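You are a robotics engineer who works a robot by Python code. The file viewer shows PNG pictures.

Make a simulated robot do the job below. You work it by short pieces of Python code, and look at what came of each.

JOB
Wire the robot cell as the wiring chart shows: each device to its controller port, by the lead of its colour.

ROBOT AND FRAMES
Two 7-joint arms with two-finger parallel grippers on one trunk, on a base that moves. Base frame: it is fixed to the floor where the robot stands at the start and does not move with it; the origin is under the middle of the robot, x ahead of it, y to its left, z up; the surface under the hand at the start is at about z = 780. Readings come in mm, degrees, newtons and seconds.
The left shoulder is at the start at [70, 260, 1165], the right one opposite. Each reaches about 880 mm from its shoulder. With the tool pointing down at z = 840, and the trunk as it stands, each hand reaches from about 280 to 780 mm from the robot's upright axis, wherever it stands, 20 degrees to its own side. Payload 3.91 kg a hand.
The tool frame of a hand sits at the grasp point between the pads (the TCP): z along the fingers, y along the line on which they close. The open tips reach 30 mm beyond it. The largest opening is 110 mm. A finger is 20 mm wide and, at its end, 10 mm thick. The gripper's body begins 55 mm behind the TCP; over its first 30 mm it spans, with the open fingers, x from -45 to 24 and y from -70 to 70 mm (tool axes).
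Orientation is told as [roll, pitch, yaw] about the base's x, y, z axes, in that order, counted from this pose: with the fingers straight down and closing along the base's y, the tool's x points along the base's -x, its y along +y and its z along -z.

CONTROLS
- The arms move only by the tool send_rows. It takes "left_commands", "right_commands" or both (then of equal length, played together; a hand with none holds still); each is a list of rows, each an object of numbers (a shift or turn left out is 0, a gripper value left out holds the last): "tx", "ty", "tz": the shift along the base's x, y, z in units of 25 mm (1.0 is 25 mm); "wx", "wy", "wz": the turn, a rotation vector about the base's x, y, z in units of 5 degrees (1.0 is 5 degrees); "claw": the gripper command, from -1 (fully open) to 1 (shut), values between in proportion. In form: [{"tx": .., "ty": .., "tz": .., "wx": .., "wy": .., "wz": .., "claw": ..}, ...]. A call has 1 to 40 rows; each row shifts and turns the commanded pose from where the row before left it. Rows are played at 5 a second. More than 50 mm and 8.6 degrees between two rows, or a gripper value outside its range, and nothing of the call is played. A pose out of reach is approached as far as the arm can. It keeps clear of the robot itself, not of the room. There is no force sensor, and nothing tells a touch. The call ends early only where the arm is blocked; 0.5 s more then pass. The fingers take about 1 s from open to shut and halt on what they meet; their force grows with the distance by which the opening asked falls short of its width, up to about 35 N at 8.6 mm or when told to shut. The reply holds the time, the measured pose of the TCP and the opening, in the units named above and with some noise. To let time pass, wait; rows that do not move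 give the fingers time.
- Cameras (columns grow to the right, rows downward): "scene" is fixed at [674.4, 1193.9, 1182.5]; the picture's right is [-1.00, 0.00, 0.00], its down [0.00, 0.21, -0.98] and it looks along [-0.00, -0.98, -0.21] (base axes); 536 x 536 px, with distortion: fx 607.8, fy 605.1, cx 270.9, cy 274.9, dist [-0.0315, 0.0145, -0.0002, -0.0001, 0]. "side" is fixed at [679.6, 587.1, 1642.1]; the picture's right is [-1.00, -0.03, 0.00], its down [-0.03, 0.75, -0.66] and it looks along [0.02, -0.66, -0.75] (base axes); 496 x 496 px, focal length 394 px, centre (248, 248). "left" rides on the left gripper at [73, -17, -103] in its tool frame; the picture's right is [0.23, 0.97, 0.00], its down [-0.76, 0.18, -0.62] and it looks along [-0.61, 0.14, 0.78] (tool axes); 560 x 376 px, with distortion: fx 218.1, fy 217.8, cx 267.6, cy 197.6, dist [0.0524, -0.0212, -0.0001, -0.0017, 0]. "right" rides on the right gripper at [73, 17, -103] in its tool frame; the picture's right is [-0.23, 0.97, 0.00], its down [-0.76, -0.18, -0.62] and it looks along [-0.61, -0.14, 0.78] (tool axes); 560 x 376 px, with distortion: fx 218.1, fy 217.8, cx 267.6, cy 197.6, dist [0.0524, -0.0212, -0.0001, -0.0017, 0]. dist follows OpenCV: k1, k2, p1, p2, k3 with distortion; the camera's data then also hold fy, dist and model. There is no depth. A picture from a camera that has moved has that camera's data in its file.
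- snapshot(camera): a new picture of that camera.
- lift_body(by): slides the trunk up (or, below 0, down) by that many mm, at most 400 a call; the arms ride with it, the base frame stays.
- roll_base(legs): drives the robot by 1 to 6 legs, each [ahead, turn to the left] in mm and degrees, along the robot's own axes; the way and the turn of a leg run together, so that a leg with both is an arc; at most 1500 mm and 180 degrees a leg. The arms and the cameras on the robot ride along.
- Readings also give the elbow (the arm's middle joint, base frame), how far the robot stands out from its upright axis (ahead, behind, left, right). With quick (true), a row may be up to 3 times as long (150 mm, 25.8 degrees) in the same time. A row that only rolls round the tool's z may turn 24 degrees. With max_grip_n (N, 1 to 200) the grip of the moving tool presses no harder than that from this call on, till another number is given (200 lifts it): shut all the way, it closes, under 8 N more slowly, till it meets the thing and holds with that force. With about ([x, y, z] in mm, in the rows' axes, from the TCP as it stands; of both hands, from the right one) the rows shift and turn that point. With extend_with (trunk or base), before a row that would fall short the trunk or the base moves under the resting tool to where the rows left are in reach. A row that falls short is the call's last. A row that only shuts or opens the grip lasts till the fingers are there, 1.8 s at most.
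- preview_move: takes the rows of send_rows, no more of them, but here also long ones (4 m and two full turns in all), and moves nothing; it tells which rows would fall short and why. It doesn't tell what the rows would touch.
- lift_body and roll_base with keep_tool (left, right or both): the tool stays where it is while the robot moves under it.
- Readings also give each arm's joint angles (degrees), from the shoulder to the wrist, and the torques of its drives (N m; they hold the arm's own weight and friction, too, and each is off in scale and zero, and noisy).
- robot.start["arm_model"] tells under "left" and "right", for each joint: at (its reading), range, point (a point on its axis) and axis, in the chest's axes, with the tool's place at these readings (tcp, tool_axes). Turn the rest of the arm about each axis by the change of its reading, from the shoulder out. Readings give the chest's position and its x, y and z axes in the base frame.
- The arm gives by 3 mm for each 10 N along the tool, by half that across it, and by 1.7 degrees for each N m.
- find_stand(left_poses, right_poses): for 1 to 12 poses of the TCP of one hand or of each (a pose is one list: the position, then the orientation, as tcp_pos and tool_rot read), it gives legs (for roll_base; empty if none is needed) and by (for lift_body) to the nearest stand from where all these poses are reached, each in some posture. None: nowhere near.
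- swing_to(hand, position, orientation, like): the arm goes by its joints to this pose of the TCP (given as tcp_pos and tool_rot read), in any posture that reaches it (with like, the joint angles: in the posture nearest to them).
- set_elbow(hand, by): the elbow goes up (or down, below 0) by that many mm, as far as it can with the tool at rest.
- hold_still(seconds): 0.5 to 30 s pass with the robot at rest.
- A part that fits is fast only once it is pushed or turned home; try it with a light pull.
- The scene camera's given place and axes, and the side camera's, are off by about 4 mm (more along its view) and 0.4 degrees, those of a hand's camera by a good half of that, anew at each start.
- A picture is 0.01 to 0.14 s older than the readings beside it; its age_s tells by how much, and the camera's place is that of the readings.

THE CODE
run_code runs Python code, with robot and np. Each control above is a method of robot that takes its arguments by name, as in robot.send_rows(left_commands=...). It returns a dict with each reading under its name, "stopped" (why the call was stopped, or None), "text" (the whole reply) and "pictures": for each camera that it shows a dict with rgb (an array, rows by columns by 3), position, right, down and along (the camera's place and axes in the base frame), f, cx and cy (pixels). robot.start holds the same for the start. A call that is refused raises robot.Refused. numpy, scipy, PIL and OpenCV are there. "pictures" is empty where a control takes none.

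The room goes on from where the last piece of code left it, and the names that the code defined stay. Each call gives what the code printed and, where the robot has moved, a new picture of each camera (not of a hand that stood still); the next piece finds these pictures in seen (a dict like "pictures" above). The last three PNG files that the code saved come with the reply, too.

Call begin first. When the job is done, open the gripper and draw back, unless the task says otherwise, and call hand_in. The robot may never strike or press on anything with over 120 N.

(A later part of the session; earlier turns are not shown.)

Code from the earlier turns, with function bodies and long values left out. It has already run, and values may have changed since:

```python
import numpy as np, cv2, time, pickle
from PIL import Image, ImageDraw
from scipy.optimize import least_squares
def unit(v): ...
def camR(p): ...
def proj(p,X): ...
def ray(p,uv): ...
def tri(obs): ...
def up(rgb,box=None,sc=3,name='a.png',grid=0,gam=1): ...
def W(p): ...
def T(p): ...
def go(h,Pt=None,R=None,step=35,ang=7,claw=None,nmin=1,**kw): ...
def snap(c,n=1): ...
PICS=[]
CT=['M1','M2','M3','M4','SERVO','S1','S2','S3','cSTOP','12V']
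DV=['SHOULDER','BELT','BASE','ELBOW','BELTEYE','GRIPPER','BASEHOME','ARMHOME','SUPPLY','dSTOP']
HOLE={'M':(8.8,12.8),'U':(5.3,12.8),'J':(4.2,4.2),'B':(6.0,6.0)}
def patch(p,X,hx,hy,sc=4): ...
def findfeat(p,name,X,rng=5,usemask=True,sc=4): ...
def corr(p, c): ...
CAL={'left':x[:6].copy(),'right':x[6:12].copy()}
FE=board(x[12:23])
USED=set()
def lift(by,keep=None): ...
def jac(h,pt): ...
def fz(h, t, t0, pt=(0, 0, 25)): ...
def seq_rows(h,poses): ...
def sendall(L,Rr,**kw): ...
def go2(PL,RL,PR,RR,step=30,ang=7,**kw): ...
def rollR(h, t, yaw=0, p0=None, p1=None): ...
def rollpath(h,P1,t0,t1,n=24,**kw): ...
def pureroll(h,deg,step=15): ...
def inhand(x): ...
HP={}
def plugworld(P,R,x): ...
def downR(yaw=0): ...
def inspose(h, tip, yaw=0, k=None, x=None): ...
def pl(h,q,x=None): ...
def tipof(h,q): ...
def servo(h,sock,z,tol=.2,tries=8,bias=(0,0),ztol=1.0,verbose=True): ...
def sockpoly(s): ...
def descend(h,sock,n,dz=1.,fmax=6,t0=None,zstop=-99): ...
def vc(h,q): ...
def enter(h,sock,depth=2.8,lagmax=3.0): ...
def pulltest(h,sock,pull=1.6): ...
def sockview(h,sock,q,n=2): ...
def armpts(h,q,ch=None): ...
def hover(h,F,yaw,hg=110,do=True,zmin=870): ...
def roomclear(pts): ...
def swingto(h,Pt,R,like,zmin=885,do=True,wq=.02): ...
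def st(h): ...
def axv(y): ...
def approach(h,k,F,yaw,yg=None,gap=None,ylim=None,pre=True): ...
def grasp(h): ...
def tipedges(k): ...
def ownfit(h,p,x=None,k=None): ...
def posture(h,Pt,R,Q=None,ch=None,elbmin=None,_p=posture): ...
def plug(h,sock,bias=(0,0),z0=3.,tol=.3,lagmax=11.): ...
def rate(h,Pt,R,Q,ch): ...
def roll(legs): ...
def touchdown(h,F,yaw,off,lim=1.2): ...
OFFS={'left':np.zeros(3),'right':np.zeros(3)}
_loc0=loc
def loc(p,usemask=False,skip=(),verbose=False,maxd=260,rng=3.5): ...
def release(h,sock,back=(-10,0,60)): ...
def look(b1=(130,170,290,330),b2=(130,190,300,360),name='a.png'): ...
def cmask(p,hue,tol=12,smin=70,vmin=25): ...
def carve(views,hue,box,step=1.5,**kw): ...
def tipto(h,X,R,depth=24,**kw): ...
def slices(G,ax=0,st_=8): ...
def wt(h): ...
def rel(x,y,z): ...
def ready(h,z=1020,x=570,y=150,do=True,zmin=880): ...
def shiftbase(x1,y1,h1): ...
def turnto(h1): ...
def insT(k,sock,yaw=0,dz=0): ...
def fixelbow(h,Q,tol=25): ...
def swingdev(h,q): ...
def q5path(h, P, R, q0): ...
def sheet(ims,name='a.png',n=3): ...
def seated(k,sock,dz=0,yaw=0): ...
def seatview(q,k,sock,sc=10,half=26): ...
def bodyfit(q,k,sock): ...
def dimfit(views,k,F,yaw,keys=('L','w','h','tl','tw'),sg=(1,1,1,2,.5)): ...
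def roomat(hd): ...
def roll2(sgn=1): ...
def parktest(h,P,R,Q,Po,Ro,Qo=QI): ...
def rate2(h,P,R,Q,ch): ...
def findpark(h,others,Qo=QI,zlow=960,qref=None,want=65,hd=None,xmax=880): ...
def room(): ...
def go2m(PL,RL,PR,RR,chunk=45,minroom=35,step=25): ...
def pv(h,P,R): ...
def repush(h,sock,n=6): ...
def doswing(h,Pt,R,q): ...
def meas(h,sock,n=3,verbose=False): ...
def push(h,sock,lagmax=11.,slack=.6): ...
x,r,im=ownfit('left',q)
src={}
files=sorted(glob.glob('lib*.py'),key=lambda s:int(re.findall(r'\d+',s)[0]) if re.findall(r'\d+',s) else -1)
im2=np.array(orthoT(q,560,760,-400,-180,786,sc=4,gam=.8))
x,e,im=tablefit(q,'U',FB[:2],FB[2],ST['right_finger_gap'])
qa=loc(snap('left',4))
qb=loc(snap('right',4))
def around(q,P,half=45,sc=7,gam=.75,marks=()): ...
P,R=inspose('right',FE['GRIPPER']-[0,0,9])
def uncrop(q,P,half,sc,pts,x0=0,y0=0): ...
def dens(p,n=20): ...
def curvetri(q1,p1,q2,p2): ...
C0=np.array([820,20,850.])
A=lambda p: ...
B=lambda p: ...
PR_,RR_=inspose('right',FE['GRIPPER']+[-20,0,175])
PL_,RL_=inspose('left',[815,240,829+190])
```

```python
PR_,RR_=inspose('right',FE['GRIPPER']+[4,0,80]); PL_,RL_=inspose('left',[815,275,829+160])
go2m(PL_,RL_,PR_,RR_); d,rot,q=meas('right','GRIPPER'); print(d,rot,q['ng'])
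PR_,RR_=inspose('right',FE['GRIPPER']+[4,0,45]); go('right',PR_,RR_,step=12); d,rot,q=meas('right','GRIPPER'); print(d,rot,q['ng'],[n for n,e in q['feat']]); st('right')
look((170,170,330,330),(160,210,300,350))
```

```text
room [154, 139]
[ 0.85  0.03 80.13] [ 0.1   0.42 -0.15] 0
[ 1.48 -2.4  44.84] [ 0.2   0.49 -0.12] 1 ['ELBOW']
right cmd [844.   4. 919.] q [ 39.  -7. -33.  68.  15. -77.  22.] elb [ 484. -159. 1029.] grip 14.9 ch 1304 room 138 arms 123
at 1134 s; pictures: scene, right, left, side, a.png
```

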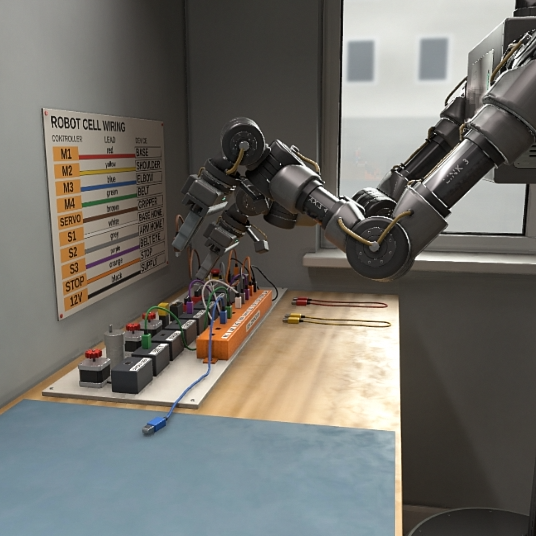

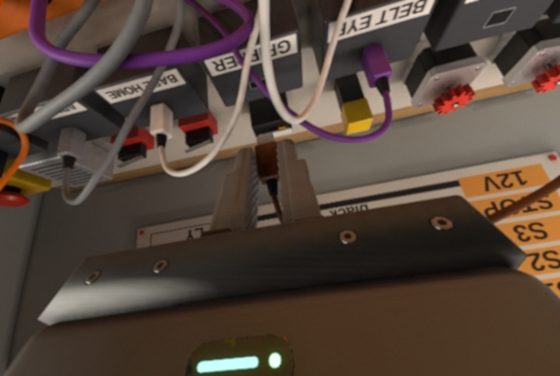

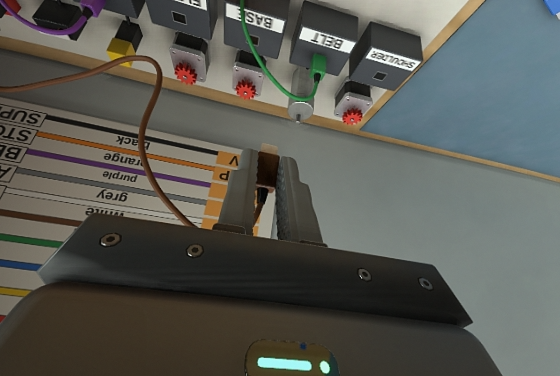

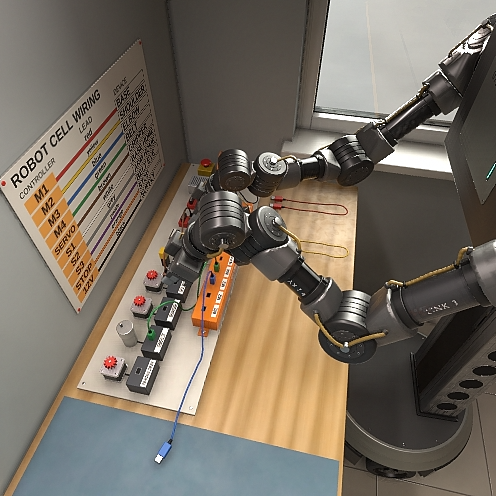

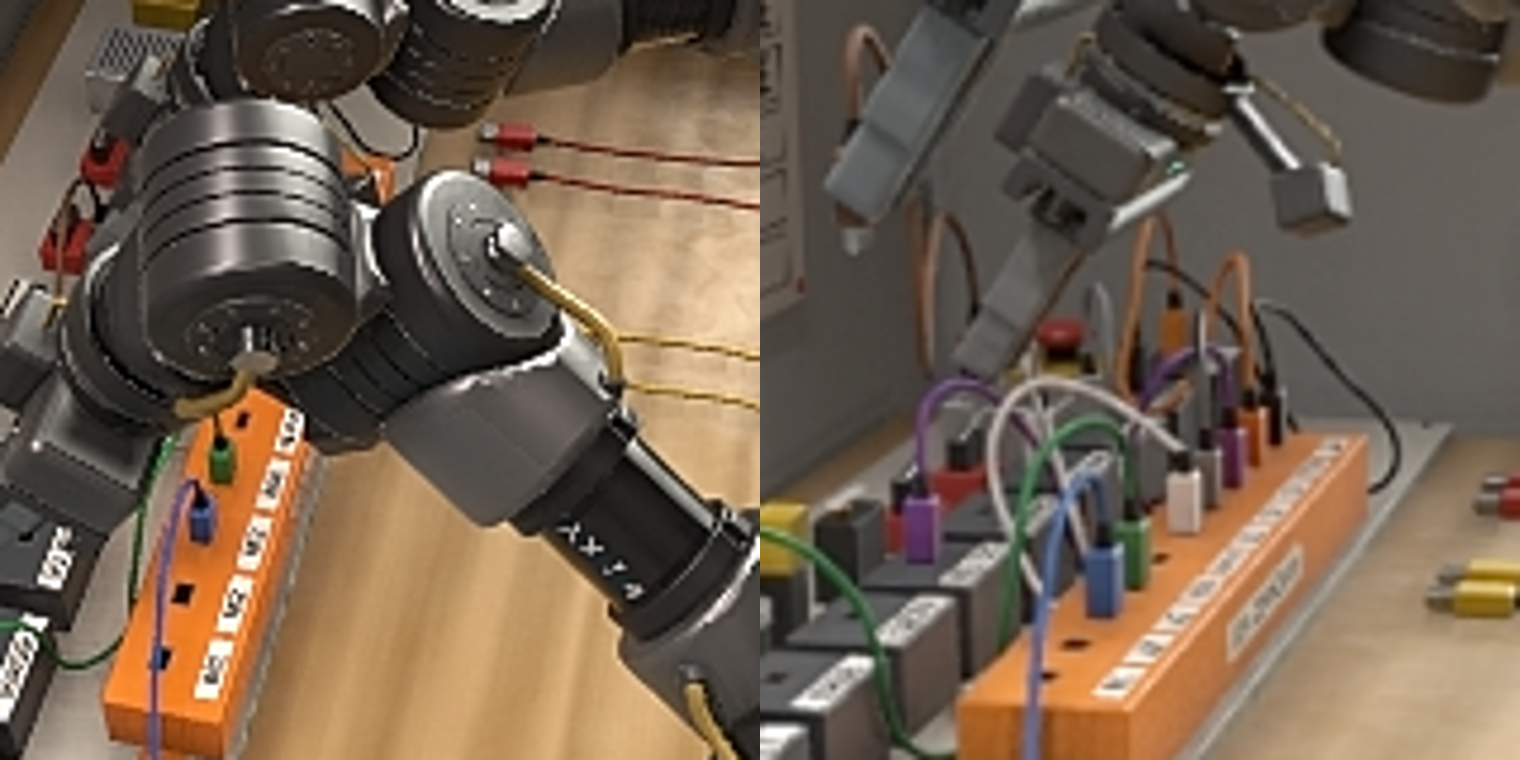

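```python
import subprocess
for fn in files:
    t=open(fn).read()
    if '_loc0' in t or 'def loc' in t: print('##',fn); print(t[:3000] if 'def loc' in t else '')
print(src['edge_at'][1]); print(src['toolof'][1]); print(HOLE,OFFS,USED,type(PICS),len(PICS))
```

```text
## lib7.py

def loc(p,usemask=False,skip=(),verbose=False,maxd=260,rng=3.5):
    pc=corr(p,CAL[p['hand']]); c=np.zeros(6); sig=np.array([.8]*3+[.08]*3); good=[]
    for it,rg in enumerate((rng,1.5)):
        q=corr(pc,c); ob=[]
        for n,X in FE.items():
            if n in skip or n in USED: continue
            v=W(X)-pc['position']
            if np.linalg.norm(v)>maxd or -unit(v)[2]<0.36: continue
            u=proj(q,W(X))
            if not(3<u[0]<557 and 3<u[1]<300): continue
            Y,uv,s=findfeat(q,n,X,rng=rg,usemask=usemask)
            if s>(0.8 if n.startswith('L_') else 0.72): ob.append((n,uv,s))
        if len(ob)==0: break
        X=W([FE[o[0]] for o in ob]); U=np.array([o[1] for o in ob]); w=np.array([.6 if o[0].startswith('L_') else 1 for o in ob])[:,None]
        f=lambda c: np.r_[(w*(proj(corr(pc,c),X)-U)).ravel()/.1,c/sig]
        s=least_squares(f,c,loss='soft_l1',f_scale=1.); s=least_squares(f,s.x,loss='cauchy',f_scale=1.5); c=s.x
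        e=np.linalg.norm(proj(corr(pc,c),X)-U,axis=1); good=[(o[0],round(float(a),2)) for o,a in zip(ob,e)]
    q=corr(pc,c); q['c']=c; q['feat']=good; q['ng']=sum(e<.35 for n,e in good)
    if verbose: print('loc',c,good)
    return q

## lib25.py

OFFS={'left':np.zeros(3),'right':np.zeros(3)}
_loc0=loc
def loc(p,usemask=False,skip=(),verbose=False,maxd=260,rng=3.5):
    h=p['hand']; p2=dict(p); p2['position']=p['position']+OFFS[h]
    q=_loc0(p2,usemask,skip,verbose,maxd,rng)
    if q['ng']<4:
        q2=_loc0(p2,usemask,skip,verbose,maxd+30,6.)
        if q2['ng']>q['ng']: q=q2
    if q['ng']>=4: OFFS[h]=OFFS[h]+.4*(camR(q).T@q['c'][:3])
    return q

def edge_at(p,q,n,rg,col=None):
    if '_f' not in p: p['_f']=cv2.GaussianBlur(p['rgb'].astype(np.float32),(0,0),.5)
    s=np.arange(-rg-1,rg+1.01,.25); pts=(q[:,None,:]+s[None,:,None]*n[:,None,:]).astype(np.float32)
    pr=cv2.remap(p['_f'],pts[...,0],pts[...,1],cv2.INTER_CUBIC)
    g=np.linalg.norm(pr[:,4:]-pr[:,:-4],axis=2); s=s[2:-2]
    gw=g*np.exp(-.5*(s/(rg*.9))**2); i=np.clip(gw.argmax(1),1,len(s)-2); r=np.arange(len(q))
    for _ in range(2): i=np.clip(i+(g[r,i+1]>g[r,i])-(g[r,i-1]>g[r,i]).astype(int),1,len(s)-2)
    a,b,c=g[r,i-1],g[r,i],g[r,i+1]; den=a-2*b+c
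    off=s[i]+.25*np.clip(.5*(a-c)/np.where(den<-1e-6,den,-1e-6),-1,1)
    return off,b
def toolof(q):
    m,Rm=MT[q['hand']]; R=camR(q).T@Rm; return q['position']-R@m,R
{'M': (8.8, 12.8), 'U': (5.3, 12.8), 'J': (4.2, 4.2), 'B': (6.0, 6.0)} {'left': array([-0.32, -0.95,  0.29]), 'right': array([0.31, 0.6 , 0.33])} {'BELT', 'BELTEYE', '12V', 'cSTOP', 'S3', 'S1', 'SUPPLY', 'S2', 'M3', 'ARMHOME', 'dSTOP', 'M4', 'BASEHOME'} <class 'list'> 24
at 1134 s; pictures: none, as the robot has not moved
```

```python
code='''
def labsamples():
    out=[]
    for n,X in FE.items():
        if not n.startswith('L_'): continue
        a,b=(13,60) if n[2:] in DV else (11,34)
        for y in np.arange(-b/2+2,b/2-1.9,1.5):
            for s in(1,-1): out.append((n,X+[s*a/2,y,0],np.array([s,0,0.])))
        for x in np.arange(-a/2+2,a/2-1.9,.75):
            for s in(1,-1): out.append((n,X+[x,s*b/2,0],np.array([0,s,0.])))
    return [o[0] for o in out],np.array([o[1] for o in out]),np.array([o[2] for o in out])
LSN,LSX,LSD=labsamples(); LSN=np.array(LSN)
def locE(p,skip=(),maxd=235,c0=None,verbose=False):
    h=p['hand']; p2=dict(p); p2['position']=p['position']+OFFS[h]; pc=corr(p2,CAL[h]); c=np.zeros(7); sig=np.array([1.5]*3+[.1]*3+[.3])
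    if c0 is not None: c[:6]=c0
    g=cv2.GaussianBlur(p['rgb'].astype(np.float32).min(2),(0,0),.5); XW=W(LSX); DW=W(LSD); TW=np.cross(DW,[0,0,1.])
    v=XW-pc['position']; dist=np.linalg.norm(v,axis=1); ok0=(dist<maxd)&(-v[:,2]/dist>.33)&(v@pc['along']>.3*dist)
    for rg in(5,3,1.5,1.2):
        q=corr(pc,c); u=proj(q,XW); t=proj(q,XW+TW*.5)-u; t/=np.linalg.norm(t,axis=1)[:,None]; n=np.c_[t[:,1],-t[:,0]]; n*=np.sign(((proj(q,XW+DW*.5)-u)*n).sum(1))[:,None]
        ok=ok0&(u[:,0]>8)&(u[:,0]<551)&(u[:,1]>5)&(u[:,1]<200); I=np.where(ok)[0]
        if len(I)<20: q['ng']=0; q['feat']=[]; q['c']=c[:6]; return q
        s=np.arange(-rg-2.5,rg+2.51,.25); pts=(u[I,None]+s[None,:,None]*n[I,None]).astype(np.float32)
        pr=cv2.remap(g,pts[...,0],pts[...,1],cv2.INTER_CUBIC,borderMode=cv2.BORDER_REPLICATE)
        d=(pr[:,:-4]-pr[:,4:])[:,8:-8]; s2=s[10:-10]; r=np.arange(len(I)); i=np.clip((d*np.exp(-.5*(s2/(rg*1.2))**2)).argmax(1),1,len(s2)-2)
        a,b,cc=d[r,i-1],d[r,i],d[r,i+1]; den=a-2*b+cc; off=s2[i]+.25*np.clip(.5*(a-cc)/np.where(den<-1e-6,den,-1e-6),-1,1)
        ins=pr[r,i+10-5]; out=pr[r,i+10+8]; good=np.zeros(len(I),bool)
        for nm in set(LSN[I]):
            m=LSN[I]==nm; wl=np.percentile(ins[m],75); dk=np.percentile(out[m],35)
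            if wl-dk>25: good|=m&(ins>dk+.72*(wl-dk))&(out<dk+.2*(wl-dk))&(b>=a)&(b>=cc)
        I=I[good]; U=u[I]+off[good,None]*n[I]; N=n[I]
        ob=[]
        for nm,X in FE.items():
            if nm.startswith('L_') or nm in skip or nm in USED: continue
            w=W(X)-pc['position']
            if np.linalg.norm(w)>maxd+30 or -unit(w)[2]<.33: continue
            uu=proj(q,W(X))
            if not(3<uu[0]<557 and 3<uu[1]<200): continue
            Y,uv,sc_=findfeat(q,nm,X,rng=min(3.5,rg+.5),usemask=False)
            if sc_>.75: ob.append((nm,uv))
        def f(c):
            qq=corr(pc,c); r=[(((proj(qq,XW[I])-U)*N).sum(1)+c[6])/.45]
            if ob: r.append((proj(qq,W([FE[o[0]] for o in ob]))-np.array([o[1] for o in ob])).ravel()/.15)
            return np.r_[np.concatenate(r),c/sig]
        sol=least_squares(f,c,loss='cauchy',f_scale=2. if rg>4 else .8); c=sol.x
    q=corr(pc,c); e=sol.fun[:len(I)]*.45; inl=abs(e)<.4; q['c']=c[:6]; q['swell']=c[6]
    cnt={nm:int((inl&(LSN[I]==nm)).sum()) for nm in sorted(set(LSN[I]))}
    q['feat']=[(nm,k) for nm,k in cnt.items() if k>=15]+[(o[0],0) for o in ob]; q['ng']=len(q['feat']); q['edge']=(U,inl); q['rms']=float(np.sqrt(np.mean(e[inl]**2)))
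    if verbose: print('locE',c.round(2),cnt,[o[0] for o in ob],'rms %.2f inl %.2f'%(q['rms'],inl.mean()))
    return q
def edgeview(q,box=(0,0,560,150),sc=3.4):
    im=up(q['rgb'],box,sc,None,gam=.75); d=ImageDraw.Draw(im)
    for u,k in zip(*q['edge']):
        x=(u[0]-box[0]+.5)*sc; y=(u[1]-box[1]+.5)*sc; d.ellipse([x-1,y-1,x+1,y+1],fill=(0,255,0) if k else (255,0,0))
    return np.array(im)
'''
open('lib37.py','w').write(code); exec(code)
ims=[]
for h in ('left','right'):
    p=snap(h,4); q1=loc(p); q2=locE(p,verbose=True); print(h,q1['ng'],tipof(h,q1)[0],tipof(h,q2)[0]); ims.append(edgeview(q2))
sheet(ims,n=1)
print(type(PICS[0]), [(p.get('hand'),T(p['position']).round().tolist()) for p in PICS] if isinstance(PICS[0],dict) else '')
```

```text
<string>:19: RuntimeWarning: invalid value encountered in divide
left 0 [813.6  274.24 989.44] [813.6  274.24 989.44]
Traceback (most recent call last):
  File "code238", line 59, in <module>
    p=snap(h,4); q1=loc(p); q2=locE(p,verbose=True); print(h,q1['ng'],tipof(h,q1)[0],tipof(h,q2)[0]); ims.append(edgeview(q2))
                                                                                                                 ~~~~~~~~^^^^
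KeyError: 'edge'
at 1134 s; pictures: none, as the robot has not moved
```

```python
np.seterr(all='ignore')
ims=[]
for i in range(3):
    p=snap('right',4); q1=loc(p); q2=locE(p,verbose=True); print(q1['ng'],tipof('right',q1)[0]-FE['GRIPPER'],tipof('right',q2)[0]-FE['GRIPPER'])
ims.append(edgeview(q2))
sheet(ims,n=1)
print([(p.get('hand'),T(p['position']).round().tolist()) for p in PICS] if isinstance(PICS[0],dict) else type(PICS[0]))
```

```text
locE [ 0.09 -1.42 -0.42  0.01 -0.01 -0.04 -0.28] {np.str_('L_ARMHOME'): 9, np.str_('L_BASEHOME'): 38, np.str_('L_BELTEYE'): 23, np.str_('L_GRIPPER'): 40} ['ELBOW'] rms 0.13 inl 0.99
1 [ 1.48 -2.4  44.84] [ 1.61 -2.16 44.72]
locE [ 0.1  -1.45 -0.42  0.   -0.02 -0.04 -0.28] {np.str_('L_ARMHOME'): 12, np.str_('L_BASEHOME'): 36, np.str_('L_BELTEYE'): 23, np.str_('L_GRIPPER'): 38} ['ELBOW'] rms 0.13 inl 0.97
1 [ 1.48 -2.4  44.84] [ 1.61 -2.16 44.7 ]
locE [ 0.1  -1.43 -0.43  0.   -0.02 -0.04 -0.27] {np.str_('L_ARMHOME'): 12, np.str_('L_BASEHOME'): 34, np.str_('L_BELTEYE'): 27, np.str_('L_GRIPPER'): 41} ['ELBOW'] rms 0.13 inl 0.99
1 [ 1.48 -2.4  44.84] [ 1.6  -2.16 44.72]
[('left', [671.0, 283.0, 1008.0]), ('left', [617.0, 312.0, 983.0]), ('left', [647.0, 282.0, 1013.0]), ('left', [668.0, 268.0, 1022.0]), ('left', [724.0, 273.0, 1014.0]), ('left', [782.0, 263.0, 1004.0]), ('left', [771.0, 208.0, 997.0]), ('left', [772.0, 87.0, 997.0]), ('left', [792.0, 147.0, 1026.0]), ('left', [821.0, 319.0, 1024.0]), ('left', [709.0, 347.0, 1056.0]), ('right', [610.0, -153.0, 1089.0]), ('right', [675.0, -134.0, 999.0]), ('right', [721.0, -184.0, 970.0]), ('right', [651.0, -25.0, 960.0]), ('right', [688.0, -44.0, 985.0]), ('right', [686.0, -103.0, 1012.0]), ('right', [744.0, -136.0, 1011.0]), ('right', [791.0, -125.0, 1011.0]), ('right', [771.0, -89.0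, 997.0]), ('right', [764.0, 23.0, 1012.0]), ('right', [815.0, -116.0, 1024.0]), ('right', [805.0, -248.0, 1036.0]), ('right', [705.0, -218.0, 1022.0])]
at 1134 s; pictures: a.png
```

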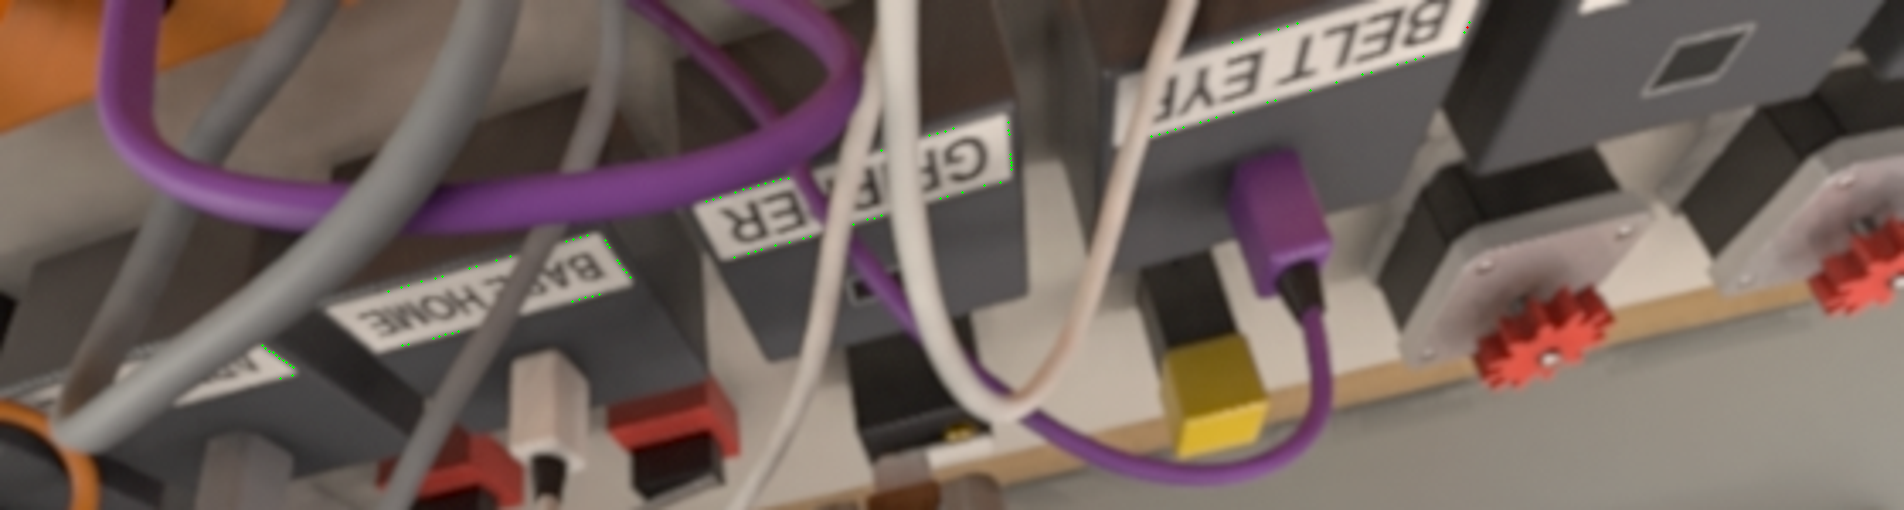

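```python
sv={k:v.copy() for k,v in OFFS.items()}; su=set(USED); USED.clear()
for i in (6,7,12,13,14,15,17,19,20):
    p=PICS[i]; h=p['hand']; OFFS[h]=np.zeros(3); q1=_loc0(p); q2=locE(p,skip=tuple(FE))
    if q2['ng']==0: continue
    s=min(DV,key=lambda n:np.linalg.norm(W(FE[n])-p['position'])); X=W(FE[s]); a=camR(q1)@(X-q1['position']); X2=q2['position']+camR(q2).T@a
    print(i,h,q1['ng'],q2['ng'],s,T(X2-X).round(2),round(q2['swell'],2),round(q2['rms'],2))
OFFS.update(sv); USED.update(su)
```

```text
6 left 14 8 BASE [-0.32  0.13 -0.65] 0.03 0.14
7 left 17 10 BELTEYE [0.02 0.17 0.67] 0.07 0.14
12 right 10 4 ARMHOME [-0.03 -0.03 -0.11] 0.31 0.1
13 right 8 4 ARMHOME [-0.21  0.06  1.62] 0.23 0.13
14 right 15 8 GRIPPER [-0.05 -0.02  0.18] 0.32 0.1
15 right 17 9 BASEHOME [-0.11 -0.05  0.05] 0.28 0.13
17 right 10 7 ARMHOME [0.05 0.11 0.51] 0.24 0.17
19 right 12 7 BASEHOME [-0.18  0.1  -0.6 ] 0.25 0.14
20 right 18 8 GRIPPER [-0.11  0.03 -0.84] 0.28 0.14
at 1134 s; pictures: none, as the robot has not moved
```

```python
code='''
_loc1=loc
USEE={'left':False,'right':False}
def loc(p,usemask=False,skip=(),verbose=False,maxd=260,rng=3.5):
    h=p['hand']
    if not USEE[h]: return _loc1(p,usemask,skip,verbose,maxd,rng)
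    q=locE(p,skip=skip,verbose=verbose)
    if q['ng']>=3: OFFS[h]=OFFS[h]+.4*(camR(q).T@q['c'][:3])
    return q
'''
open('lib38.py','w').write(code); exec(code); USEE['right']=True
for i in range(4): loc(snap('right',2))
d,q=servo('right','GRIPPER',28,tol=1,ztol=3,tries=3,bias=(3,0)); ims=[edgeview(q)]
x,r,im=ownfit('right',q); print(x,r,HP['right']['x'])
d,q=servo('right','GRIPPER',14,tol=1,ztol=2,tries=3,bias=(1,0)); ims.append(edgeview(q,(0,20,560,170)))
x,r,im2=ownfit('right',q); print(x,r)
sheet(ims,n=1,name='b.png'); sheet([im,im2,sockview('right','GRIPPER',q)])
```

```text
servo [-7.78 -1.63 43.56] [ 0.23  0.45 -0.17] 0
Traceback (most recent call last):
  File "code241", line 13, in <module>
    d,q=servo('right','GRIPPER',28,tol=1,ztol=3,tries=3,bias=(3,0)); ims=[edgeview(q)]
        ~~~~~^^^^^^^^^^^^^^^^^^^^^^^^^^^^^^^^^^^^^^^^^^^^^^^^^^^^^^
RuntimeError: too few features []
at 1134 s; pictures: none, as the robot has not moved
```

```python
print(OFFS,sv)
for i in range(3):
    p=snap('right',3); q=locE(p,skip=('GRIPPER',),verbose=True); print(tipof('right',q)[0]-FE['GRIPPER'],q['ng'])
OFFS.update({k:v.copy() for k,v in sv.items()})
for i in range(5):
    p=snap('right',2); q=loc(p,verbose=True); print(tipof('right',q)[0]-FE['GRIPPER'],q['ng'],OFFS['right'])
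```

```text
{'left': array([-0.32, -0.95,  0.29]), 'right': array([-3.64,  2.16, -4.48])} {'left': array([-0.32, -0.95,  0.29]), 'right': array([0.31, 0.6 , 0.33])}
locE [-0.41  0.27 -6.07 -0.    0.01 -0.33 -0.11] {np.str_('L_ARMHOME'): 2, np.str_('L_BASEHOME'): 2, np.str_('L_GRIPPER'): 8} [] rms 0.13 inl 0.92
[-7.43 -1.54 43.3 ] 0
locE [ 0.27  2.79 -2.29 -0.01 -0.   -0.01  0.38] {np.str_('L_ARMHOME'): 5, np.str_('L_BASEHOME'): 6, np.str_('L_BELTEYE'): 8, np.str_('L_GRIPPER'): 4} [] rms 0.13 inl 0.96
[-2.97 -1.68 44.51] 0
locE [ 0.76  4.39  2.   -0.01 -0.01 -0.04 -0.28] {np.str_('L_ARMHOME'): 10, np.str_('L_BASEHOME'): 37, np.str_('L_BELTEYE'): 26, np.str_('L_GRIPPER'): 33} ['ELBOW'] rms 0.13 inl 0.99
[ 1.63 -2.13 44.67] 4
locE [ 0.09 -1.46 -0.41  0.   -0.01 -0.03 -0.28] {np.str_('L_ARMHOME'): 11, np.str_('L_BASEHOME'): 36, np.str_('L_BELTEYE'): 25, np.str_('L_GRIPPER'): 37} ['ELBOW'] rms 0.13 inl 0.97
[ 1.62 -2.15 44.69] 4 [ 0.02  0.83 -0.15]
locE [ -2.24 -12.97  -6.59  -4.49   0.71   0.54   0.22] {np.str_('L_ARMHOME'): 12, np.str_('L_BASEHOME'): 52, np.str_('L_BELTEYE'): 39, np.str_('L_GRIPPER'): 49} [] rms 0.12 inl 0.99
[-1.5  -1.63 45.87] 3 [-3.69  2.01 -4.57]
locE [-7.59 -1.82 -0.06  0.01  0.01 -0.03  0.22] {np.str_('L_BASEHOME'): 1, np.str_('L_ELBOW'): 5, np.str_('L_GRIPPER'): 6} [] rms 0.13 inl 1.00
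[-3.83 -8.9  38.32] 0 [-3.69  2.01 -4.57]
locE [-0.76  0.72 -6.78 -0.01 -0.02  0.01 -0.04] {np.str_('L_BASEHOME'): 1, np.str_('L_BELTEYE'): 4, np.str_('L_GRIPPER'): 5} [] rms 0.16 inl 0.83
[-8.   -1.85 43.84] 0 [-3.69  2.01 -4.57]
locE [-0.74  1.04 -7.33 -0.01 -0.01 -0.02  0.01] {np.str_('L_BASEHOME'): 1, np.str_('L_BELTEYE'): 1, np.str_('L_GRIPPER'): 7} [] rms 0.17 inl 1.00
[-8.41 -1.82 44.33] 0 [-3.69  2.01 -4.57]
at 1134 s; pictures: none, as the robot has not moved
```

```python
t=open('lib37.py').read()
t=t.replace("return np.r_[np.concatenate(r),c/sig]\n        sol=least_squares(f,c,loss='cauchy',f_scale=2. if rg>4 else .8); c=sol.x",
"return np.r_[np.concatenate(r),(c-cpri)/sig]\n        wt=np.ones(len(f(c))); fs=2. if rg>4 else .8\n        for it in range(4):\n            sol=least_squares(lambda c:wt*f(c),c,max_nfev=6); c=sol.x; r_=f(c); wt[:-7]=1/np.sqrt(1+(r_[:-7]/fs)**2)")
t=t.replace("e=sol.fun[:len(I)]*.45","e=r_[:len(I)]*.45; q['res']=(I,e)").replace("    if c0 is not None: c[:6]=c0","    cpri=np.r_[np.zeros(6),.25 if h=='right' else .05]; c[6]=cpri[6]\n    if c0 is not None: c[:6]=c0")
open('lib37.py','w').write(t); exec(t)
OFFS.update({k:v.copy() for k,v in sv.items()})
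for i in range(4):
    p=snap('right',3); q=loc(p,verbose=True); print(tipof('right',q)[0]-FE['GRIPPER'],q['ng'],OFFS['right'])
I,e=q['res']
for nm in sorted(set(LSN[I])):
    print(nm,[(s,int(m.sum()),round(float(np.median(e[m])-q['swell']),2)) for s,dv in (('far',[1,0,0]),('near',[-1,0,0]),('L',[0,1,0]),('R',[0,-1,0])) for m in [(LSN[I]==nm)&(LSD[I]@np.array(dv)>.5)] if m.any()])
sheet([edgeview(q,(190,0,440,100),7.6)])
```

```text
locE [ 0.08 -1.49 -0.4  -0.   -0.01 -0.04 -0.29] {np.str_('L_ARMHOME'): 8, np.str_('L_BASEHOME'): 39, np.str_('L_BELTEYE'): 28, np.str_('L_GRIPPER'): 38} ['ELBOW'] rms 0.15 inl 0.98
[ 1.62 -2.15 44.67] 4 [ 0.02  0.83 -0.17]
locE [ 0.08 -0.88 -0.22  0.   -0.01 -0.03 -0.27] {np.str_('L_ARMHOME'): 9, np.str_('L_BASEHOME'): 46, np.str_('L_BELTEYE'): 28, np.str_('L_GRIPPER'): 40} ['ELBOW'] rms 0.13 inl 0.98
[ 1.65 -2.13 44.66] 4 [-0.14  0.97 -0.46]
locE [ 0.03 -0.56 -0.14 -0.01 -0.01 -0.03 -0.27] {np.str_('L_ARMHOME'): 8, np.str_('L_BASEHOME'): 39, np.str_('L_BELTEYE'): 29, np.str_('L_GRIPPER'): 37} ['ELBOW'] rms 0.14 inl 0.97
[ 1.64 -2.13 44.66] 4 [-0.24  1.05 -0.65]
locE [-0.01 -0.3  -0.08 -0.   -0.   -0.02 -0.27] {np.str_('L_ARMHOME'): 10, np.str_('L_BASEHOME'): 38, np.str_('L_BELTEYE'): 26, np.str_('L_GRIPPER'): 39} ['ELBOW'] rms 0.13 inl 0.97
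[ 1.64 -2.15 44.68] 4 [-0.31  1.08 -0.75]
L_ARMHOME [('far', 3, 0.32), ('L', 7, 0.23)]
L_BASEHOME [('far', 17, 0.25), ('near', 14, 0.27), ('L', 7, 0.3), ('R', 1, -1.09)]
L_BELTEYE [('far', 19, 0.29), ('near', 7, 0.34), ('L', 2, -0.18)]
L_GRIPPER [('far', 16, 0.25), ('near', 12, 0.24), ('L', 11, 0.27), ('R', 1, -1.01)]
at 1134 s; pictures: a.png
```

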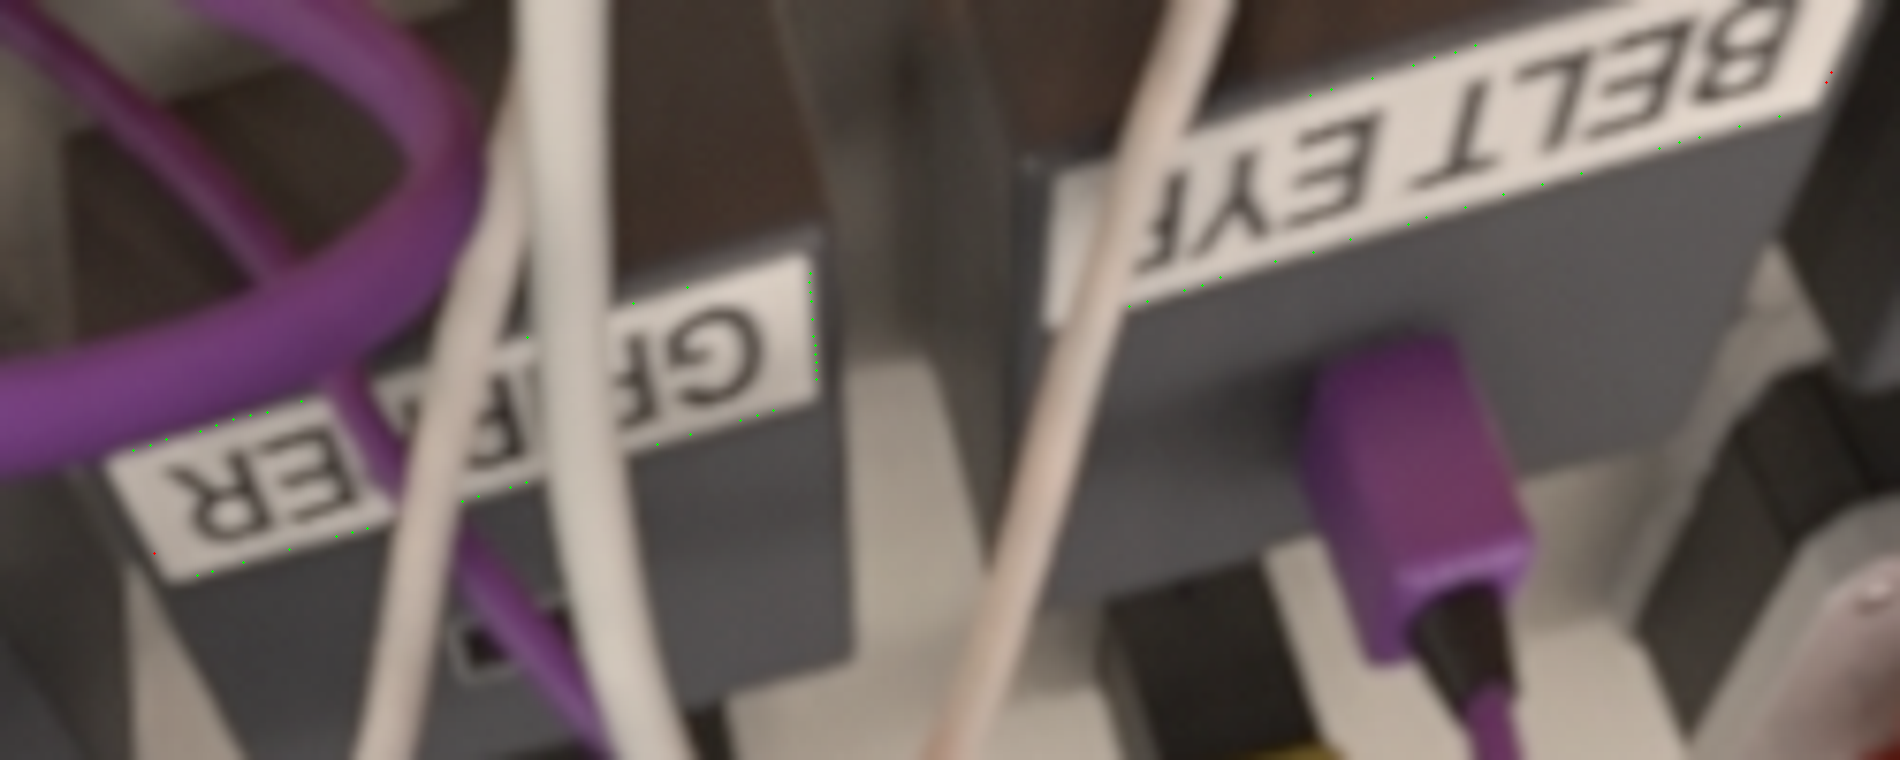

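```python
def sidemm(q,nm):
    X=FE[nm]; a,b=(13,60) if nm[2:] in DV else (11,34); sc=8
    im,uv=patch(q,X,a/2+3.5,b/2+3.5,sc); g=im.min(2)
    if uv[...,0].min()<2 or uv[...,0].max()>557 or uv[...,1].min()<1 or uv[...,1].max()>210: return None
    def pk(pr):
        d=np.gradient(cv2.GaussianBlur(pr[None],(0,0),1.)[0]); i=int(np.clip(d[:int(5.5*sc)].argmax(),1,100)); return 3.5-(i+.5+.5*(d[i-1]-d[i+1])/(d[i-1]-2*d[i]+d[i+1]))/sc
    r=slice(5*sc,-5*sc)
    return [pk(np.percentile(g[:,r],70,axis=1)),pk(np.percentile(g[::-1,r],70,axis=1)),pk(np.percentile(g[r],70,axis=0)),pk(np.percentile(g[r,::-1],70,axis=0))]
su=set(USED); USED.clear()
for i in (6,7,14,15,19,20):
    p=PICS[i]; q1=_loc0(p)
    for n in DV:
        if np.linalg.norm(W(FE[n])-p['position'])<215:
            r=sidemm(q1,'L_'+n)
            if r: print(i,p['hand'],n,np.round(r,2),proj(q1,W(FE['L_'+n])).round())
USED.update(su)
for n in('BELTEYE','GRIPPER','BASEHOME'): print(n,sidemm(q,'L_'+n))
ims=[cv2.resize(patch(q,FE['L_'+n],10,34,14)[0],None,fx=1,fy=1).clip(0,255).astype(np.uint8).copy() for n in('BELTEYE','GRIPPER','BASEHOME')]
for im in ims: cv2.rectangle(im,(4*14,int(3.5*14)),(64*14,int(16.5*14)),(0,255,255),1)
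sheet(ims,n=1)
```

```text
7 left GRIPPER [-0.4  -0.49  0.04  0.02] [388.  49.]
19 right GRIPPER [-0.34 -0.26  0.4   0.37] [126.  37.]
BELTEYE None
GRIPPER [np.float32(-0.16813111), np.float32(-0.15295625), np.float32(-0.3381896), np.float32(1.0021777)]
BASEHOME [np.float32(-0.4196911), np.float32(-0.24124408), np.float32(-0.2877612), np.float32(0.9931593)]
at 1134 s; pictures: a.png
```

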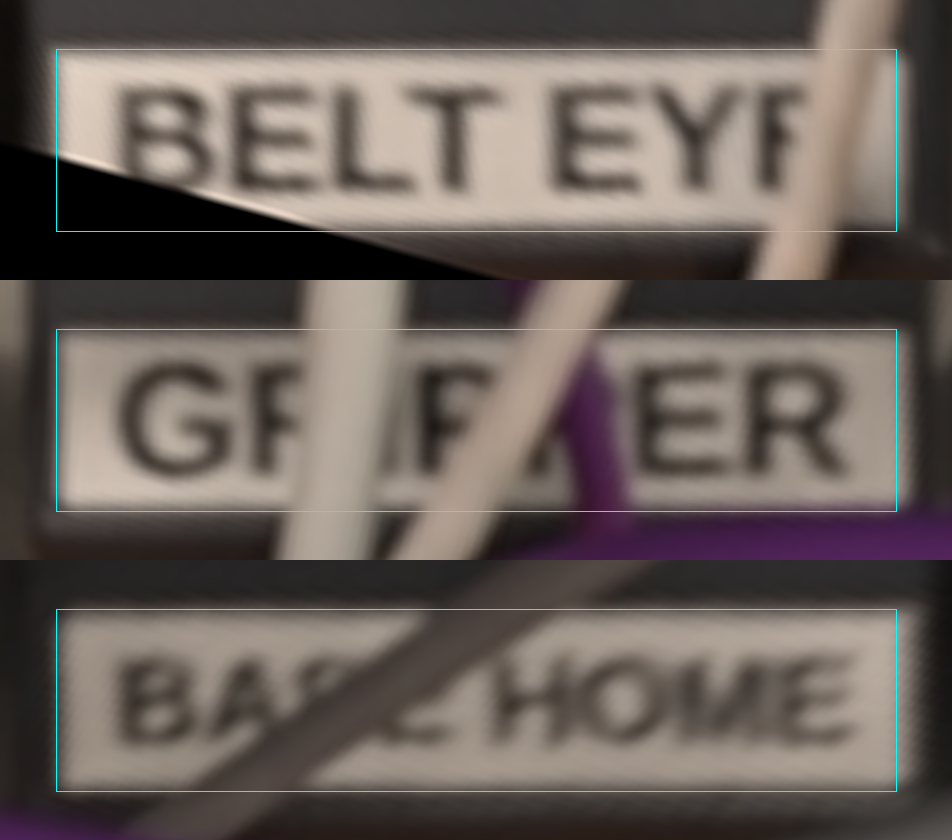

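```python
su=set(USED); USED.clear(); rs=[]
for i,p in enumerate(PICS):
    q1=_loc0(p)
    for n in CT:
        if np.linalg.norm(W(FE[n])-p['position'])<215:
            r=sidemm(q1,'L_'+n)
            if r: rs.append((p['hand']=='right',*r))
USED.update(su); rs=np.array(rs,float); print(len(rs),[np.median(rs[rs[:,0]==k,1:],0) for k in(0,1) if (rs[:,0]==k).any()])
t=open('lib37.py').read().replace('(13,60) if','(12,60) if'); open('lib37.py','w').write(t); exec(t)
for i in range(3):
    p=snap('right',3); q=loc(p,verbose=True); print(tipof('right',q)[0]-FE['GRIPPER'],q['ng'],OFFS['right'])
for n in('GRIPPER','BASEHOME'): print(n,np.round(sidemm(q,'L_'+n),2))
```

```text
47 [array([0.1 , 0.02, 0.08, 0.06]), array([0.26, 0.27, 0.22, 0.27])]
locE [ 0.49 -0.58  0.35 -0.01 -0.01 -0.04  0.32] {np.str_('L_ARMHOME'): 4, np.str_('L_BASEHOME'): 46, np.str_('L_BELTEYE'): 35, np.str_('L_GRIPPER'): 39} ['ELBOW'] rms 0.12 inl 1.00
[ 1.99 -1.68 44.25] 4 [-0.17  1.27 -0.99]
locE [ 0.33 -0.3   0.16 -0.01 -0.02 -0.05  0.31] {np.str_('L_ARMHOME'): 9, np.str_('L_BASEHOME'): 51, np.str_('L_BELTEYE'): 26, np.str_('L_GRIPPER'): 37} ['ELBOW'] rms 0.12 inl 1.00
[ 1.96 -1.69 44.31] 4 [-0.1   1.4  -1.11]
locE [ 0.2  -0.23  0.11 -0.01 -0.02 -0.04  0.3 ] {np.str_('L_ARMHOME'): 4, np.str_('L_BASEHOME'): 48, np.str_('L_BELTEYE'): 36, np.str_('L_GRIPPER'): 39} ['ELBOW'] rms 0.12 inl 1.00
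[ 1.96 -1.68 44.28] 4 [-0.06  1.49 -1.19]
GRIPPER [-0.18 -0.18  0.07  0.43]
BASEHOME [-0.29 -0.29  0.32  0.24]
at 1134 s; pictures: none, as the robot has not moved
```

```python
d,q=servo('right','GRIPPER',28,tol=1,ztol=3,tries=3,bias=(3,0)); ims=[edgeview(q,(0,0,560,170))]
x,r,im=ownfit('right',q); print(x,r,HP['right']['x'])
d,q=servo('right','GRIPPER',14,tol=1,ztol=2,tries=3,bias=(1,0)); ims.append(edgeview(q,(0,0,560,190)))
x,r,im2=ownfit('right',q); print(x,r)
sheet(ims,n=1,name='b.png'); sheet([im,im2,sockview('right','GRIPPER',q)])
```

```text
servo [ 1.93 -1.69 44.32] [ 0.15  0.45 -0.16] 4
 servo [ 2.81  1.55 27.69] [0.19 0.03 0.31] 5
 servo [ 2.67 -0.71 27.25] [ 0.22 -0.01  0.35] 4
[16.31  3.35  0.22  0.    0.    0.  ] [-0.59  0.56  0.59 -0.67] [16.23  3.35  0.2   0.    0.    0.  ]
 servo [ 2.62 -0.73 27.31] [ 0.22 -0.    0.34] 5
 servo [ 1.98  0.18 15.09] [ 0.23 -0.02  0.35] 5
[15.83  3.35 -1.76  0.    0.    0.  ] [-2.22  1.26  0.43 -0.33]
at 1136 s; pictures: scene, right, side, b.png, a.png
```

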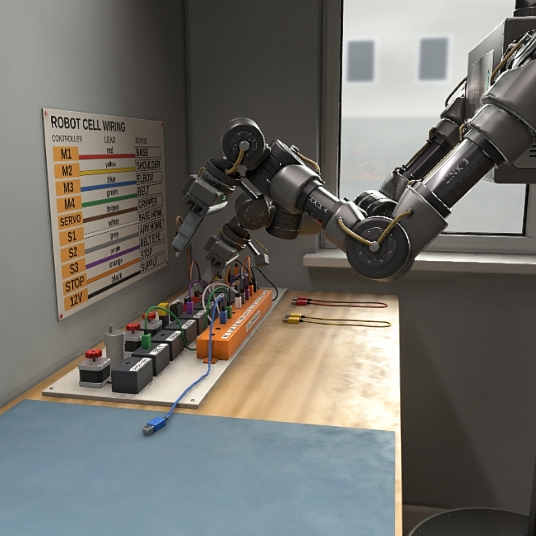

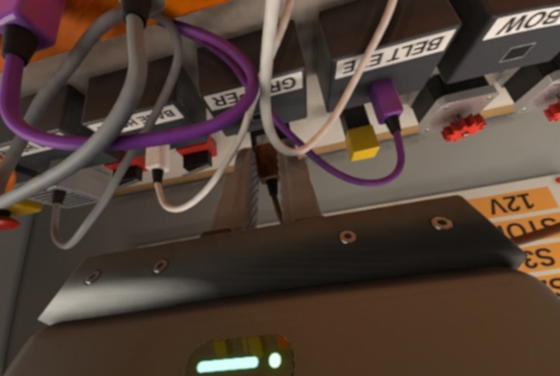

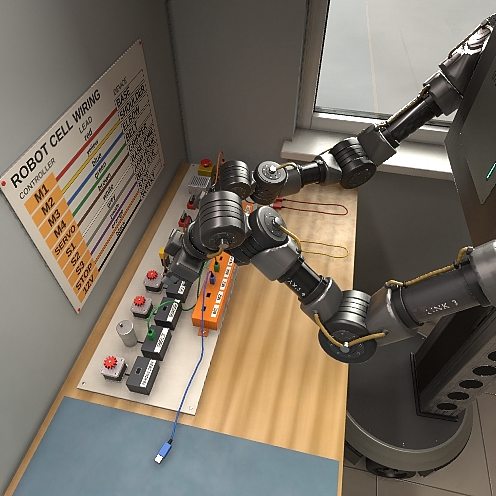

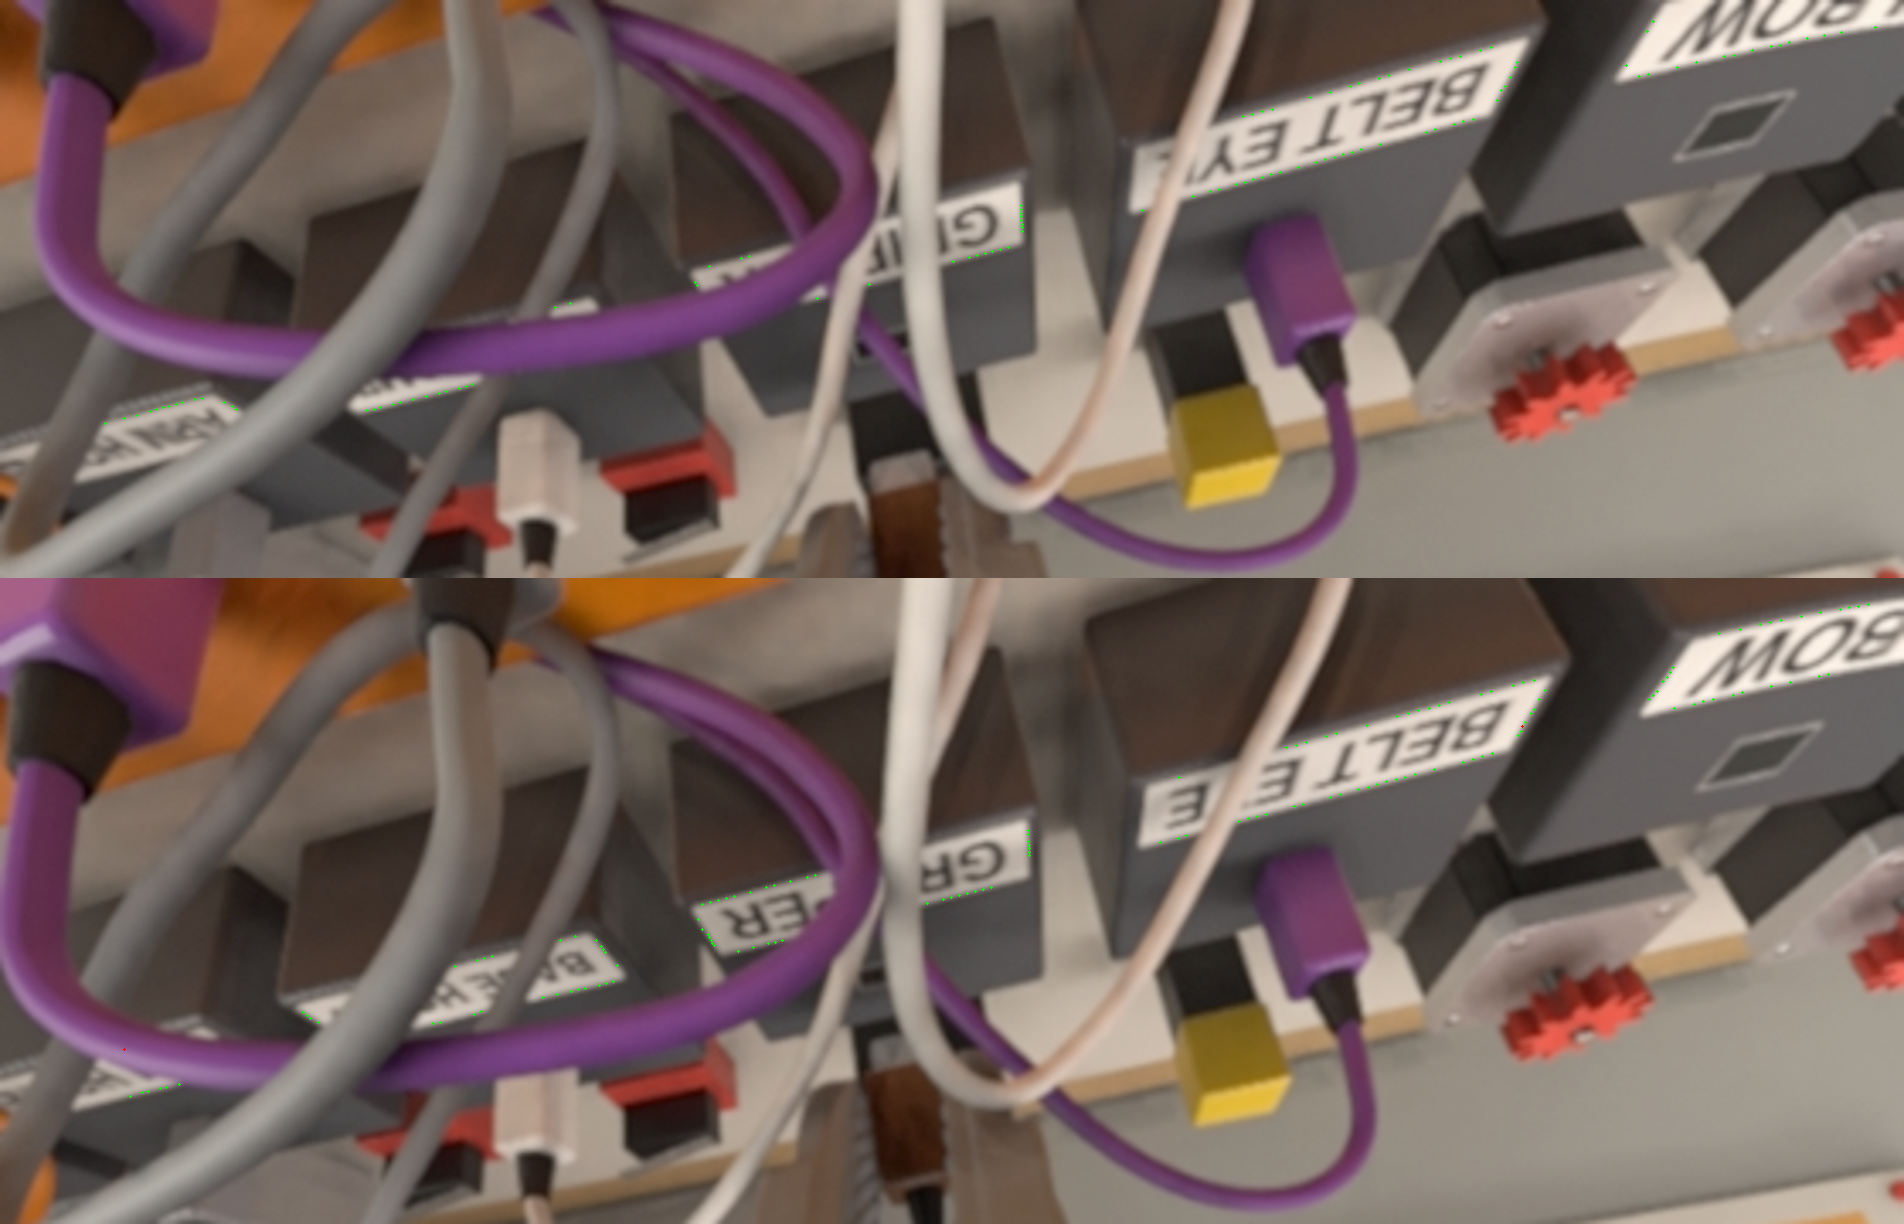

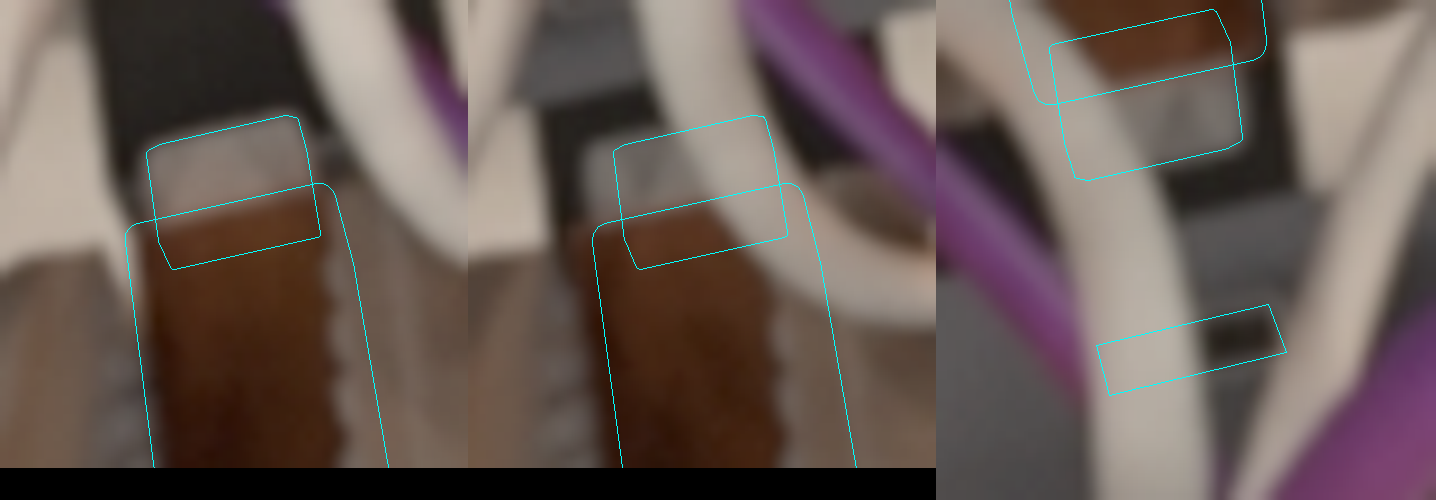

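```python
ok=plug('right','GRIPPER'); st('right')
```

```text
servo [ 0.35  0.57 10.4 ] [-0.37 -0.12 -0.24] 5
 servo [-0.44  0.42  2.25] [0.17 0.01 0.31] 6
 servo [-0.3  -0.24  2.75] [0.13 0.05 0.25] 6
 servo [ 0.11 -0.4   3.45] [0.12 0.1  0.26] 6
 servo [0.14 0.51 3.22] [0.12 0.01 0.26] 6
 servo [-0.26 -0.49  3.15] [ 0.18 -0.01  0.3 ] 5
 servo [-0.01 -0.41  2.87] [ 0.16 -0.02  0.3 ] 6
 enter (-0.0 0.6 2.7|1.1) (-0.7 0.5 1.5|0.9) (-0.2 0.3 0.3|0.7) (-0.3 0.4 0.0|1.4) (-0.2 0.4 -1.1|1.2) (-0.2 0.5 -1.7|1.6) (-0.2 0.4 -2.2|2.1) (-0.1 0.5 -2.3|3.0)
GRIPPER NOT seated 14.9
right cmd [842.   4. 871.] q [ 37.  -7. -33.  61.  14. -69.  22.] elb [ 473. -155. 1019.] grip 14.9 ch 1302 room 140 arms 133
at 1144 s; pictures: scene, right, side, a.png
```

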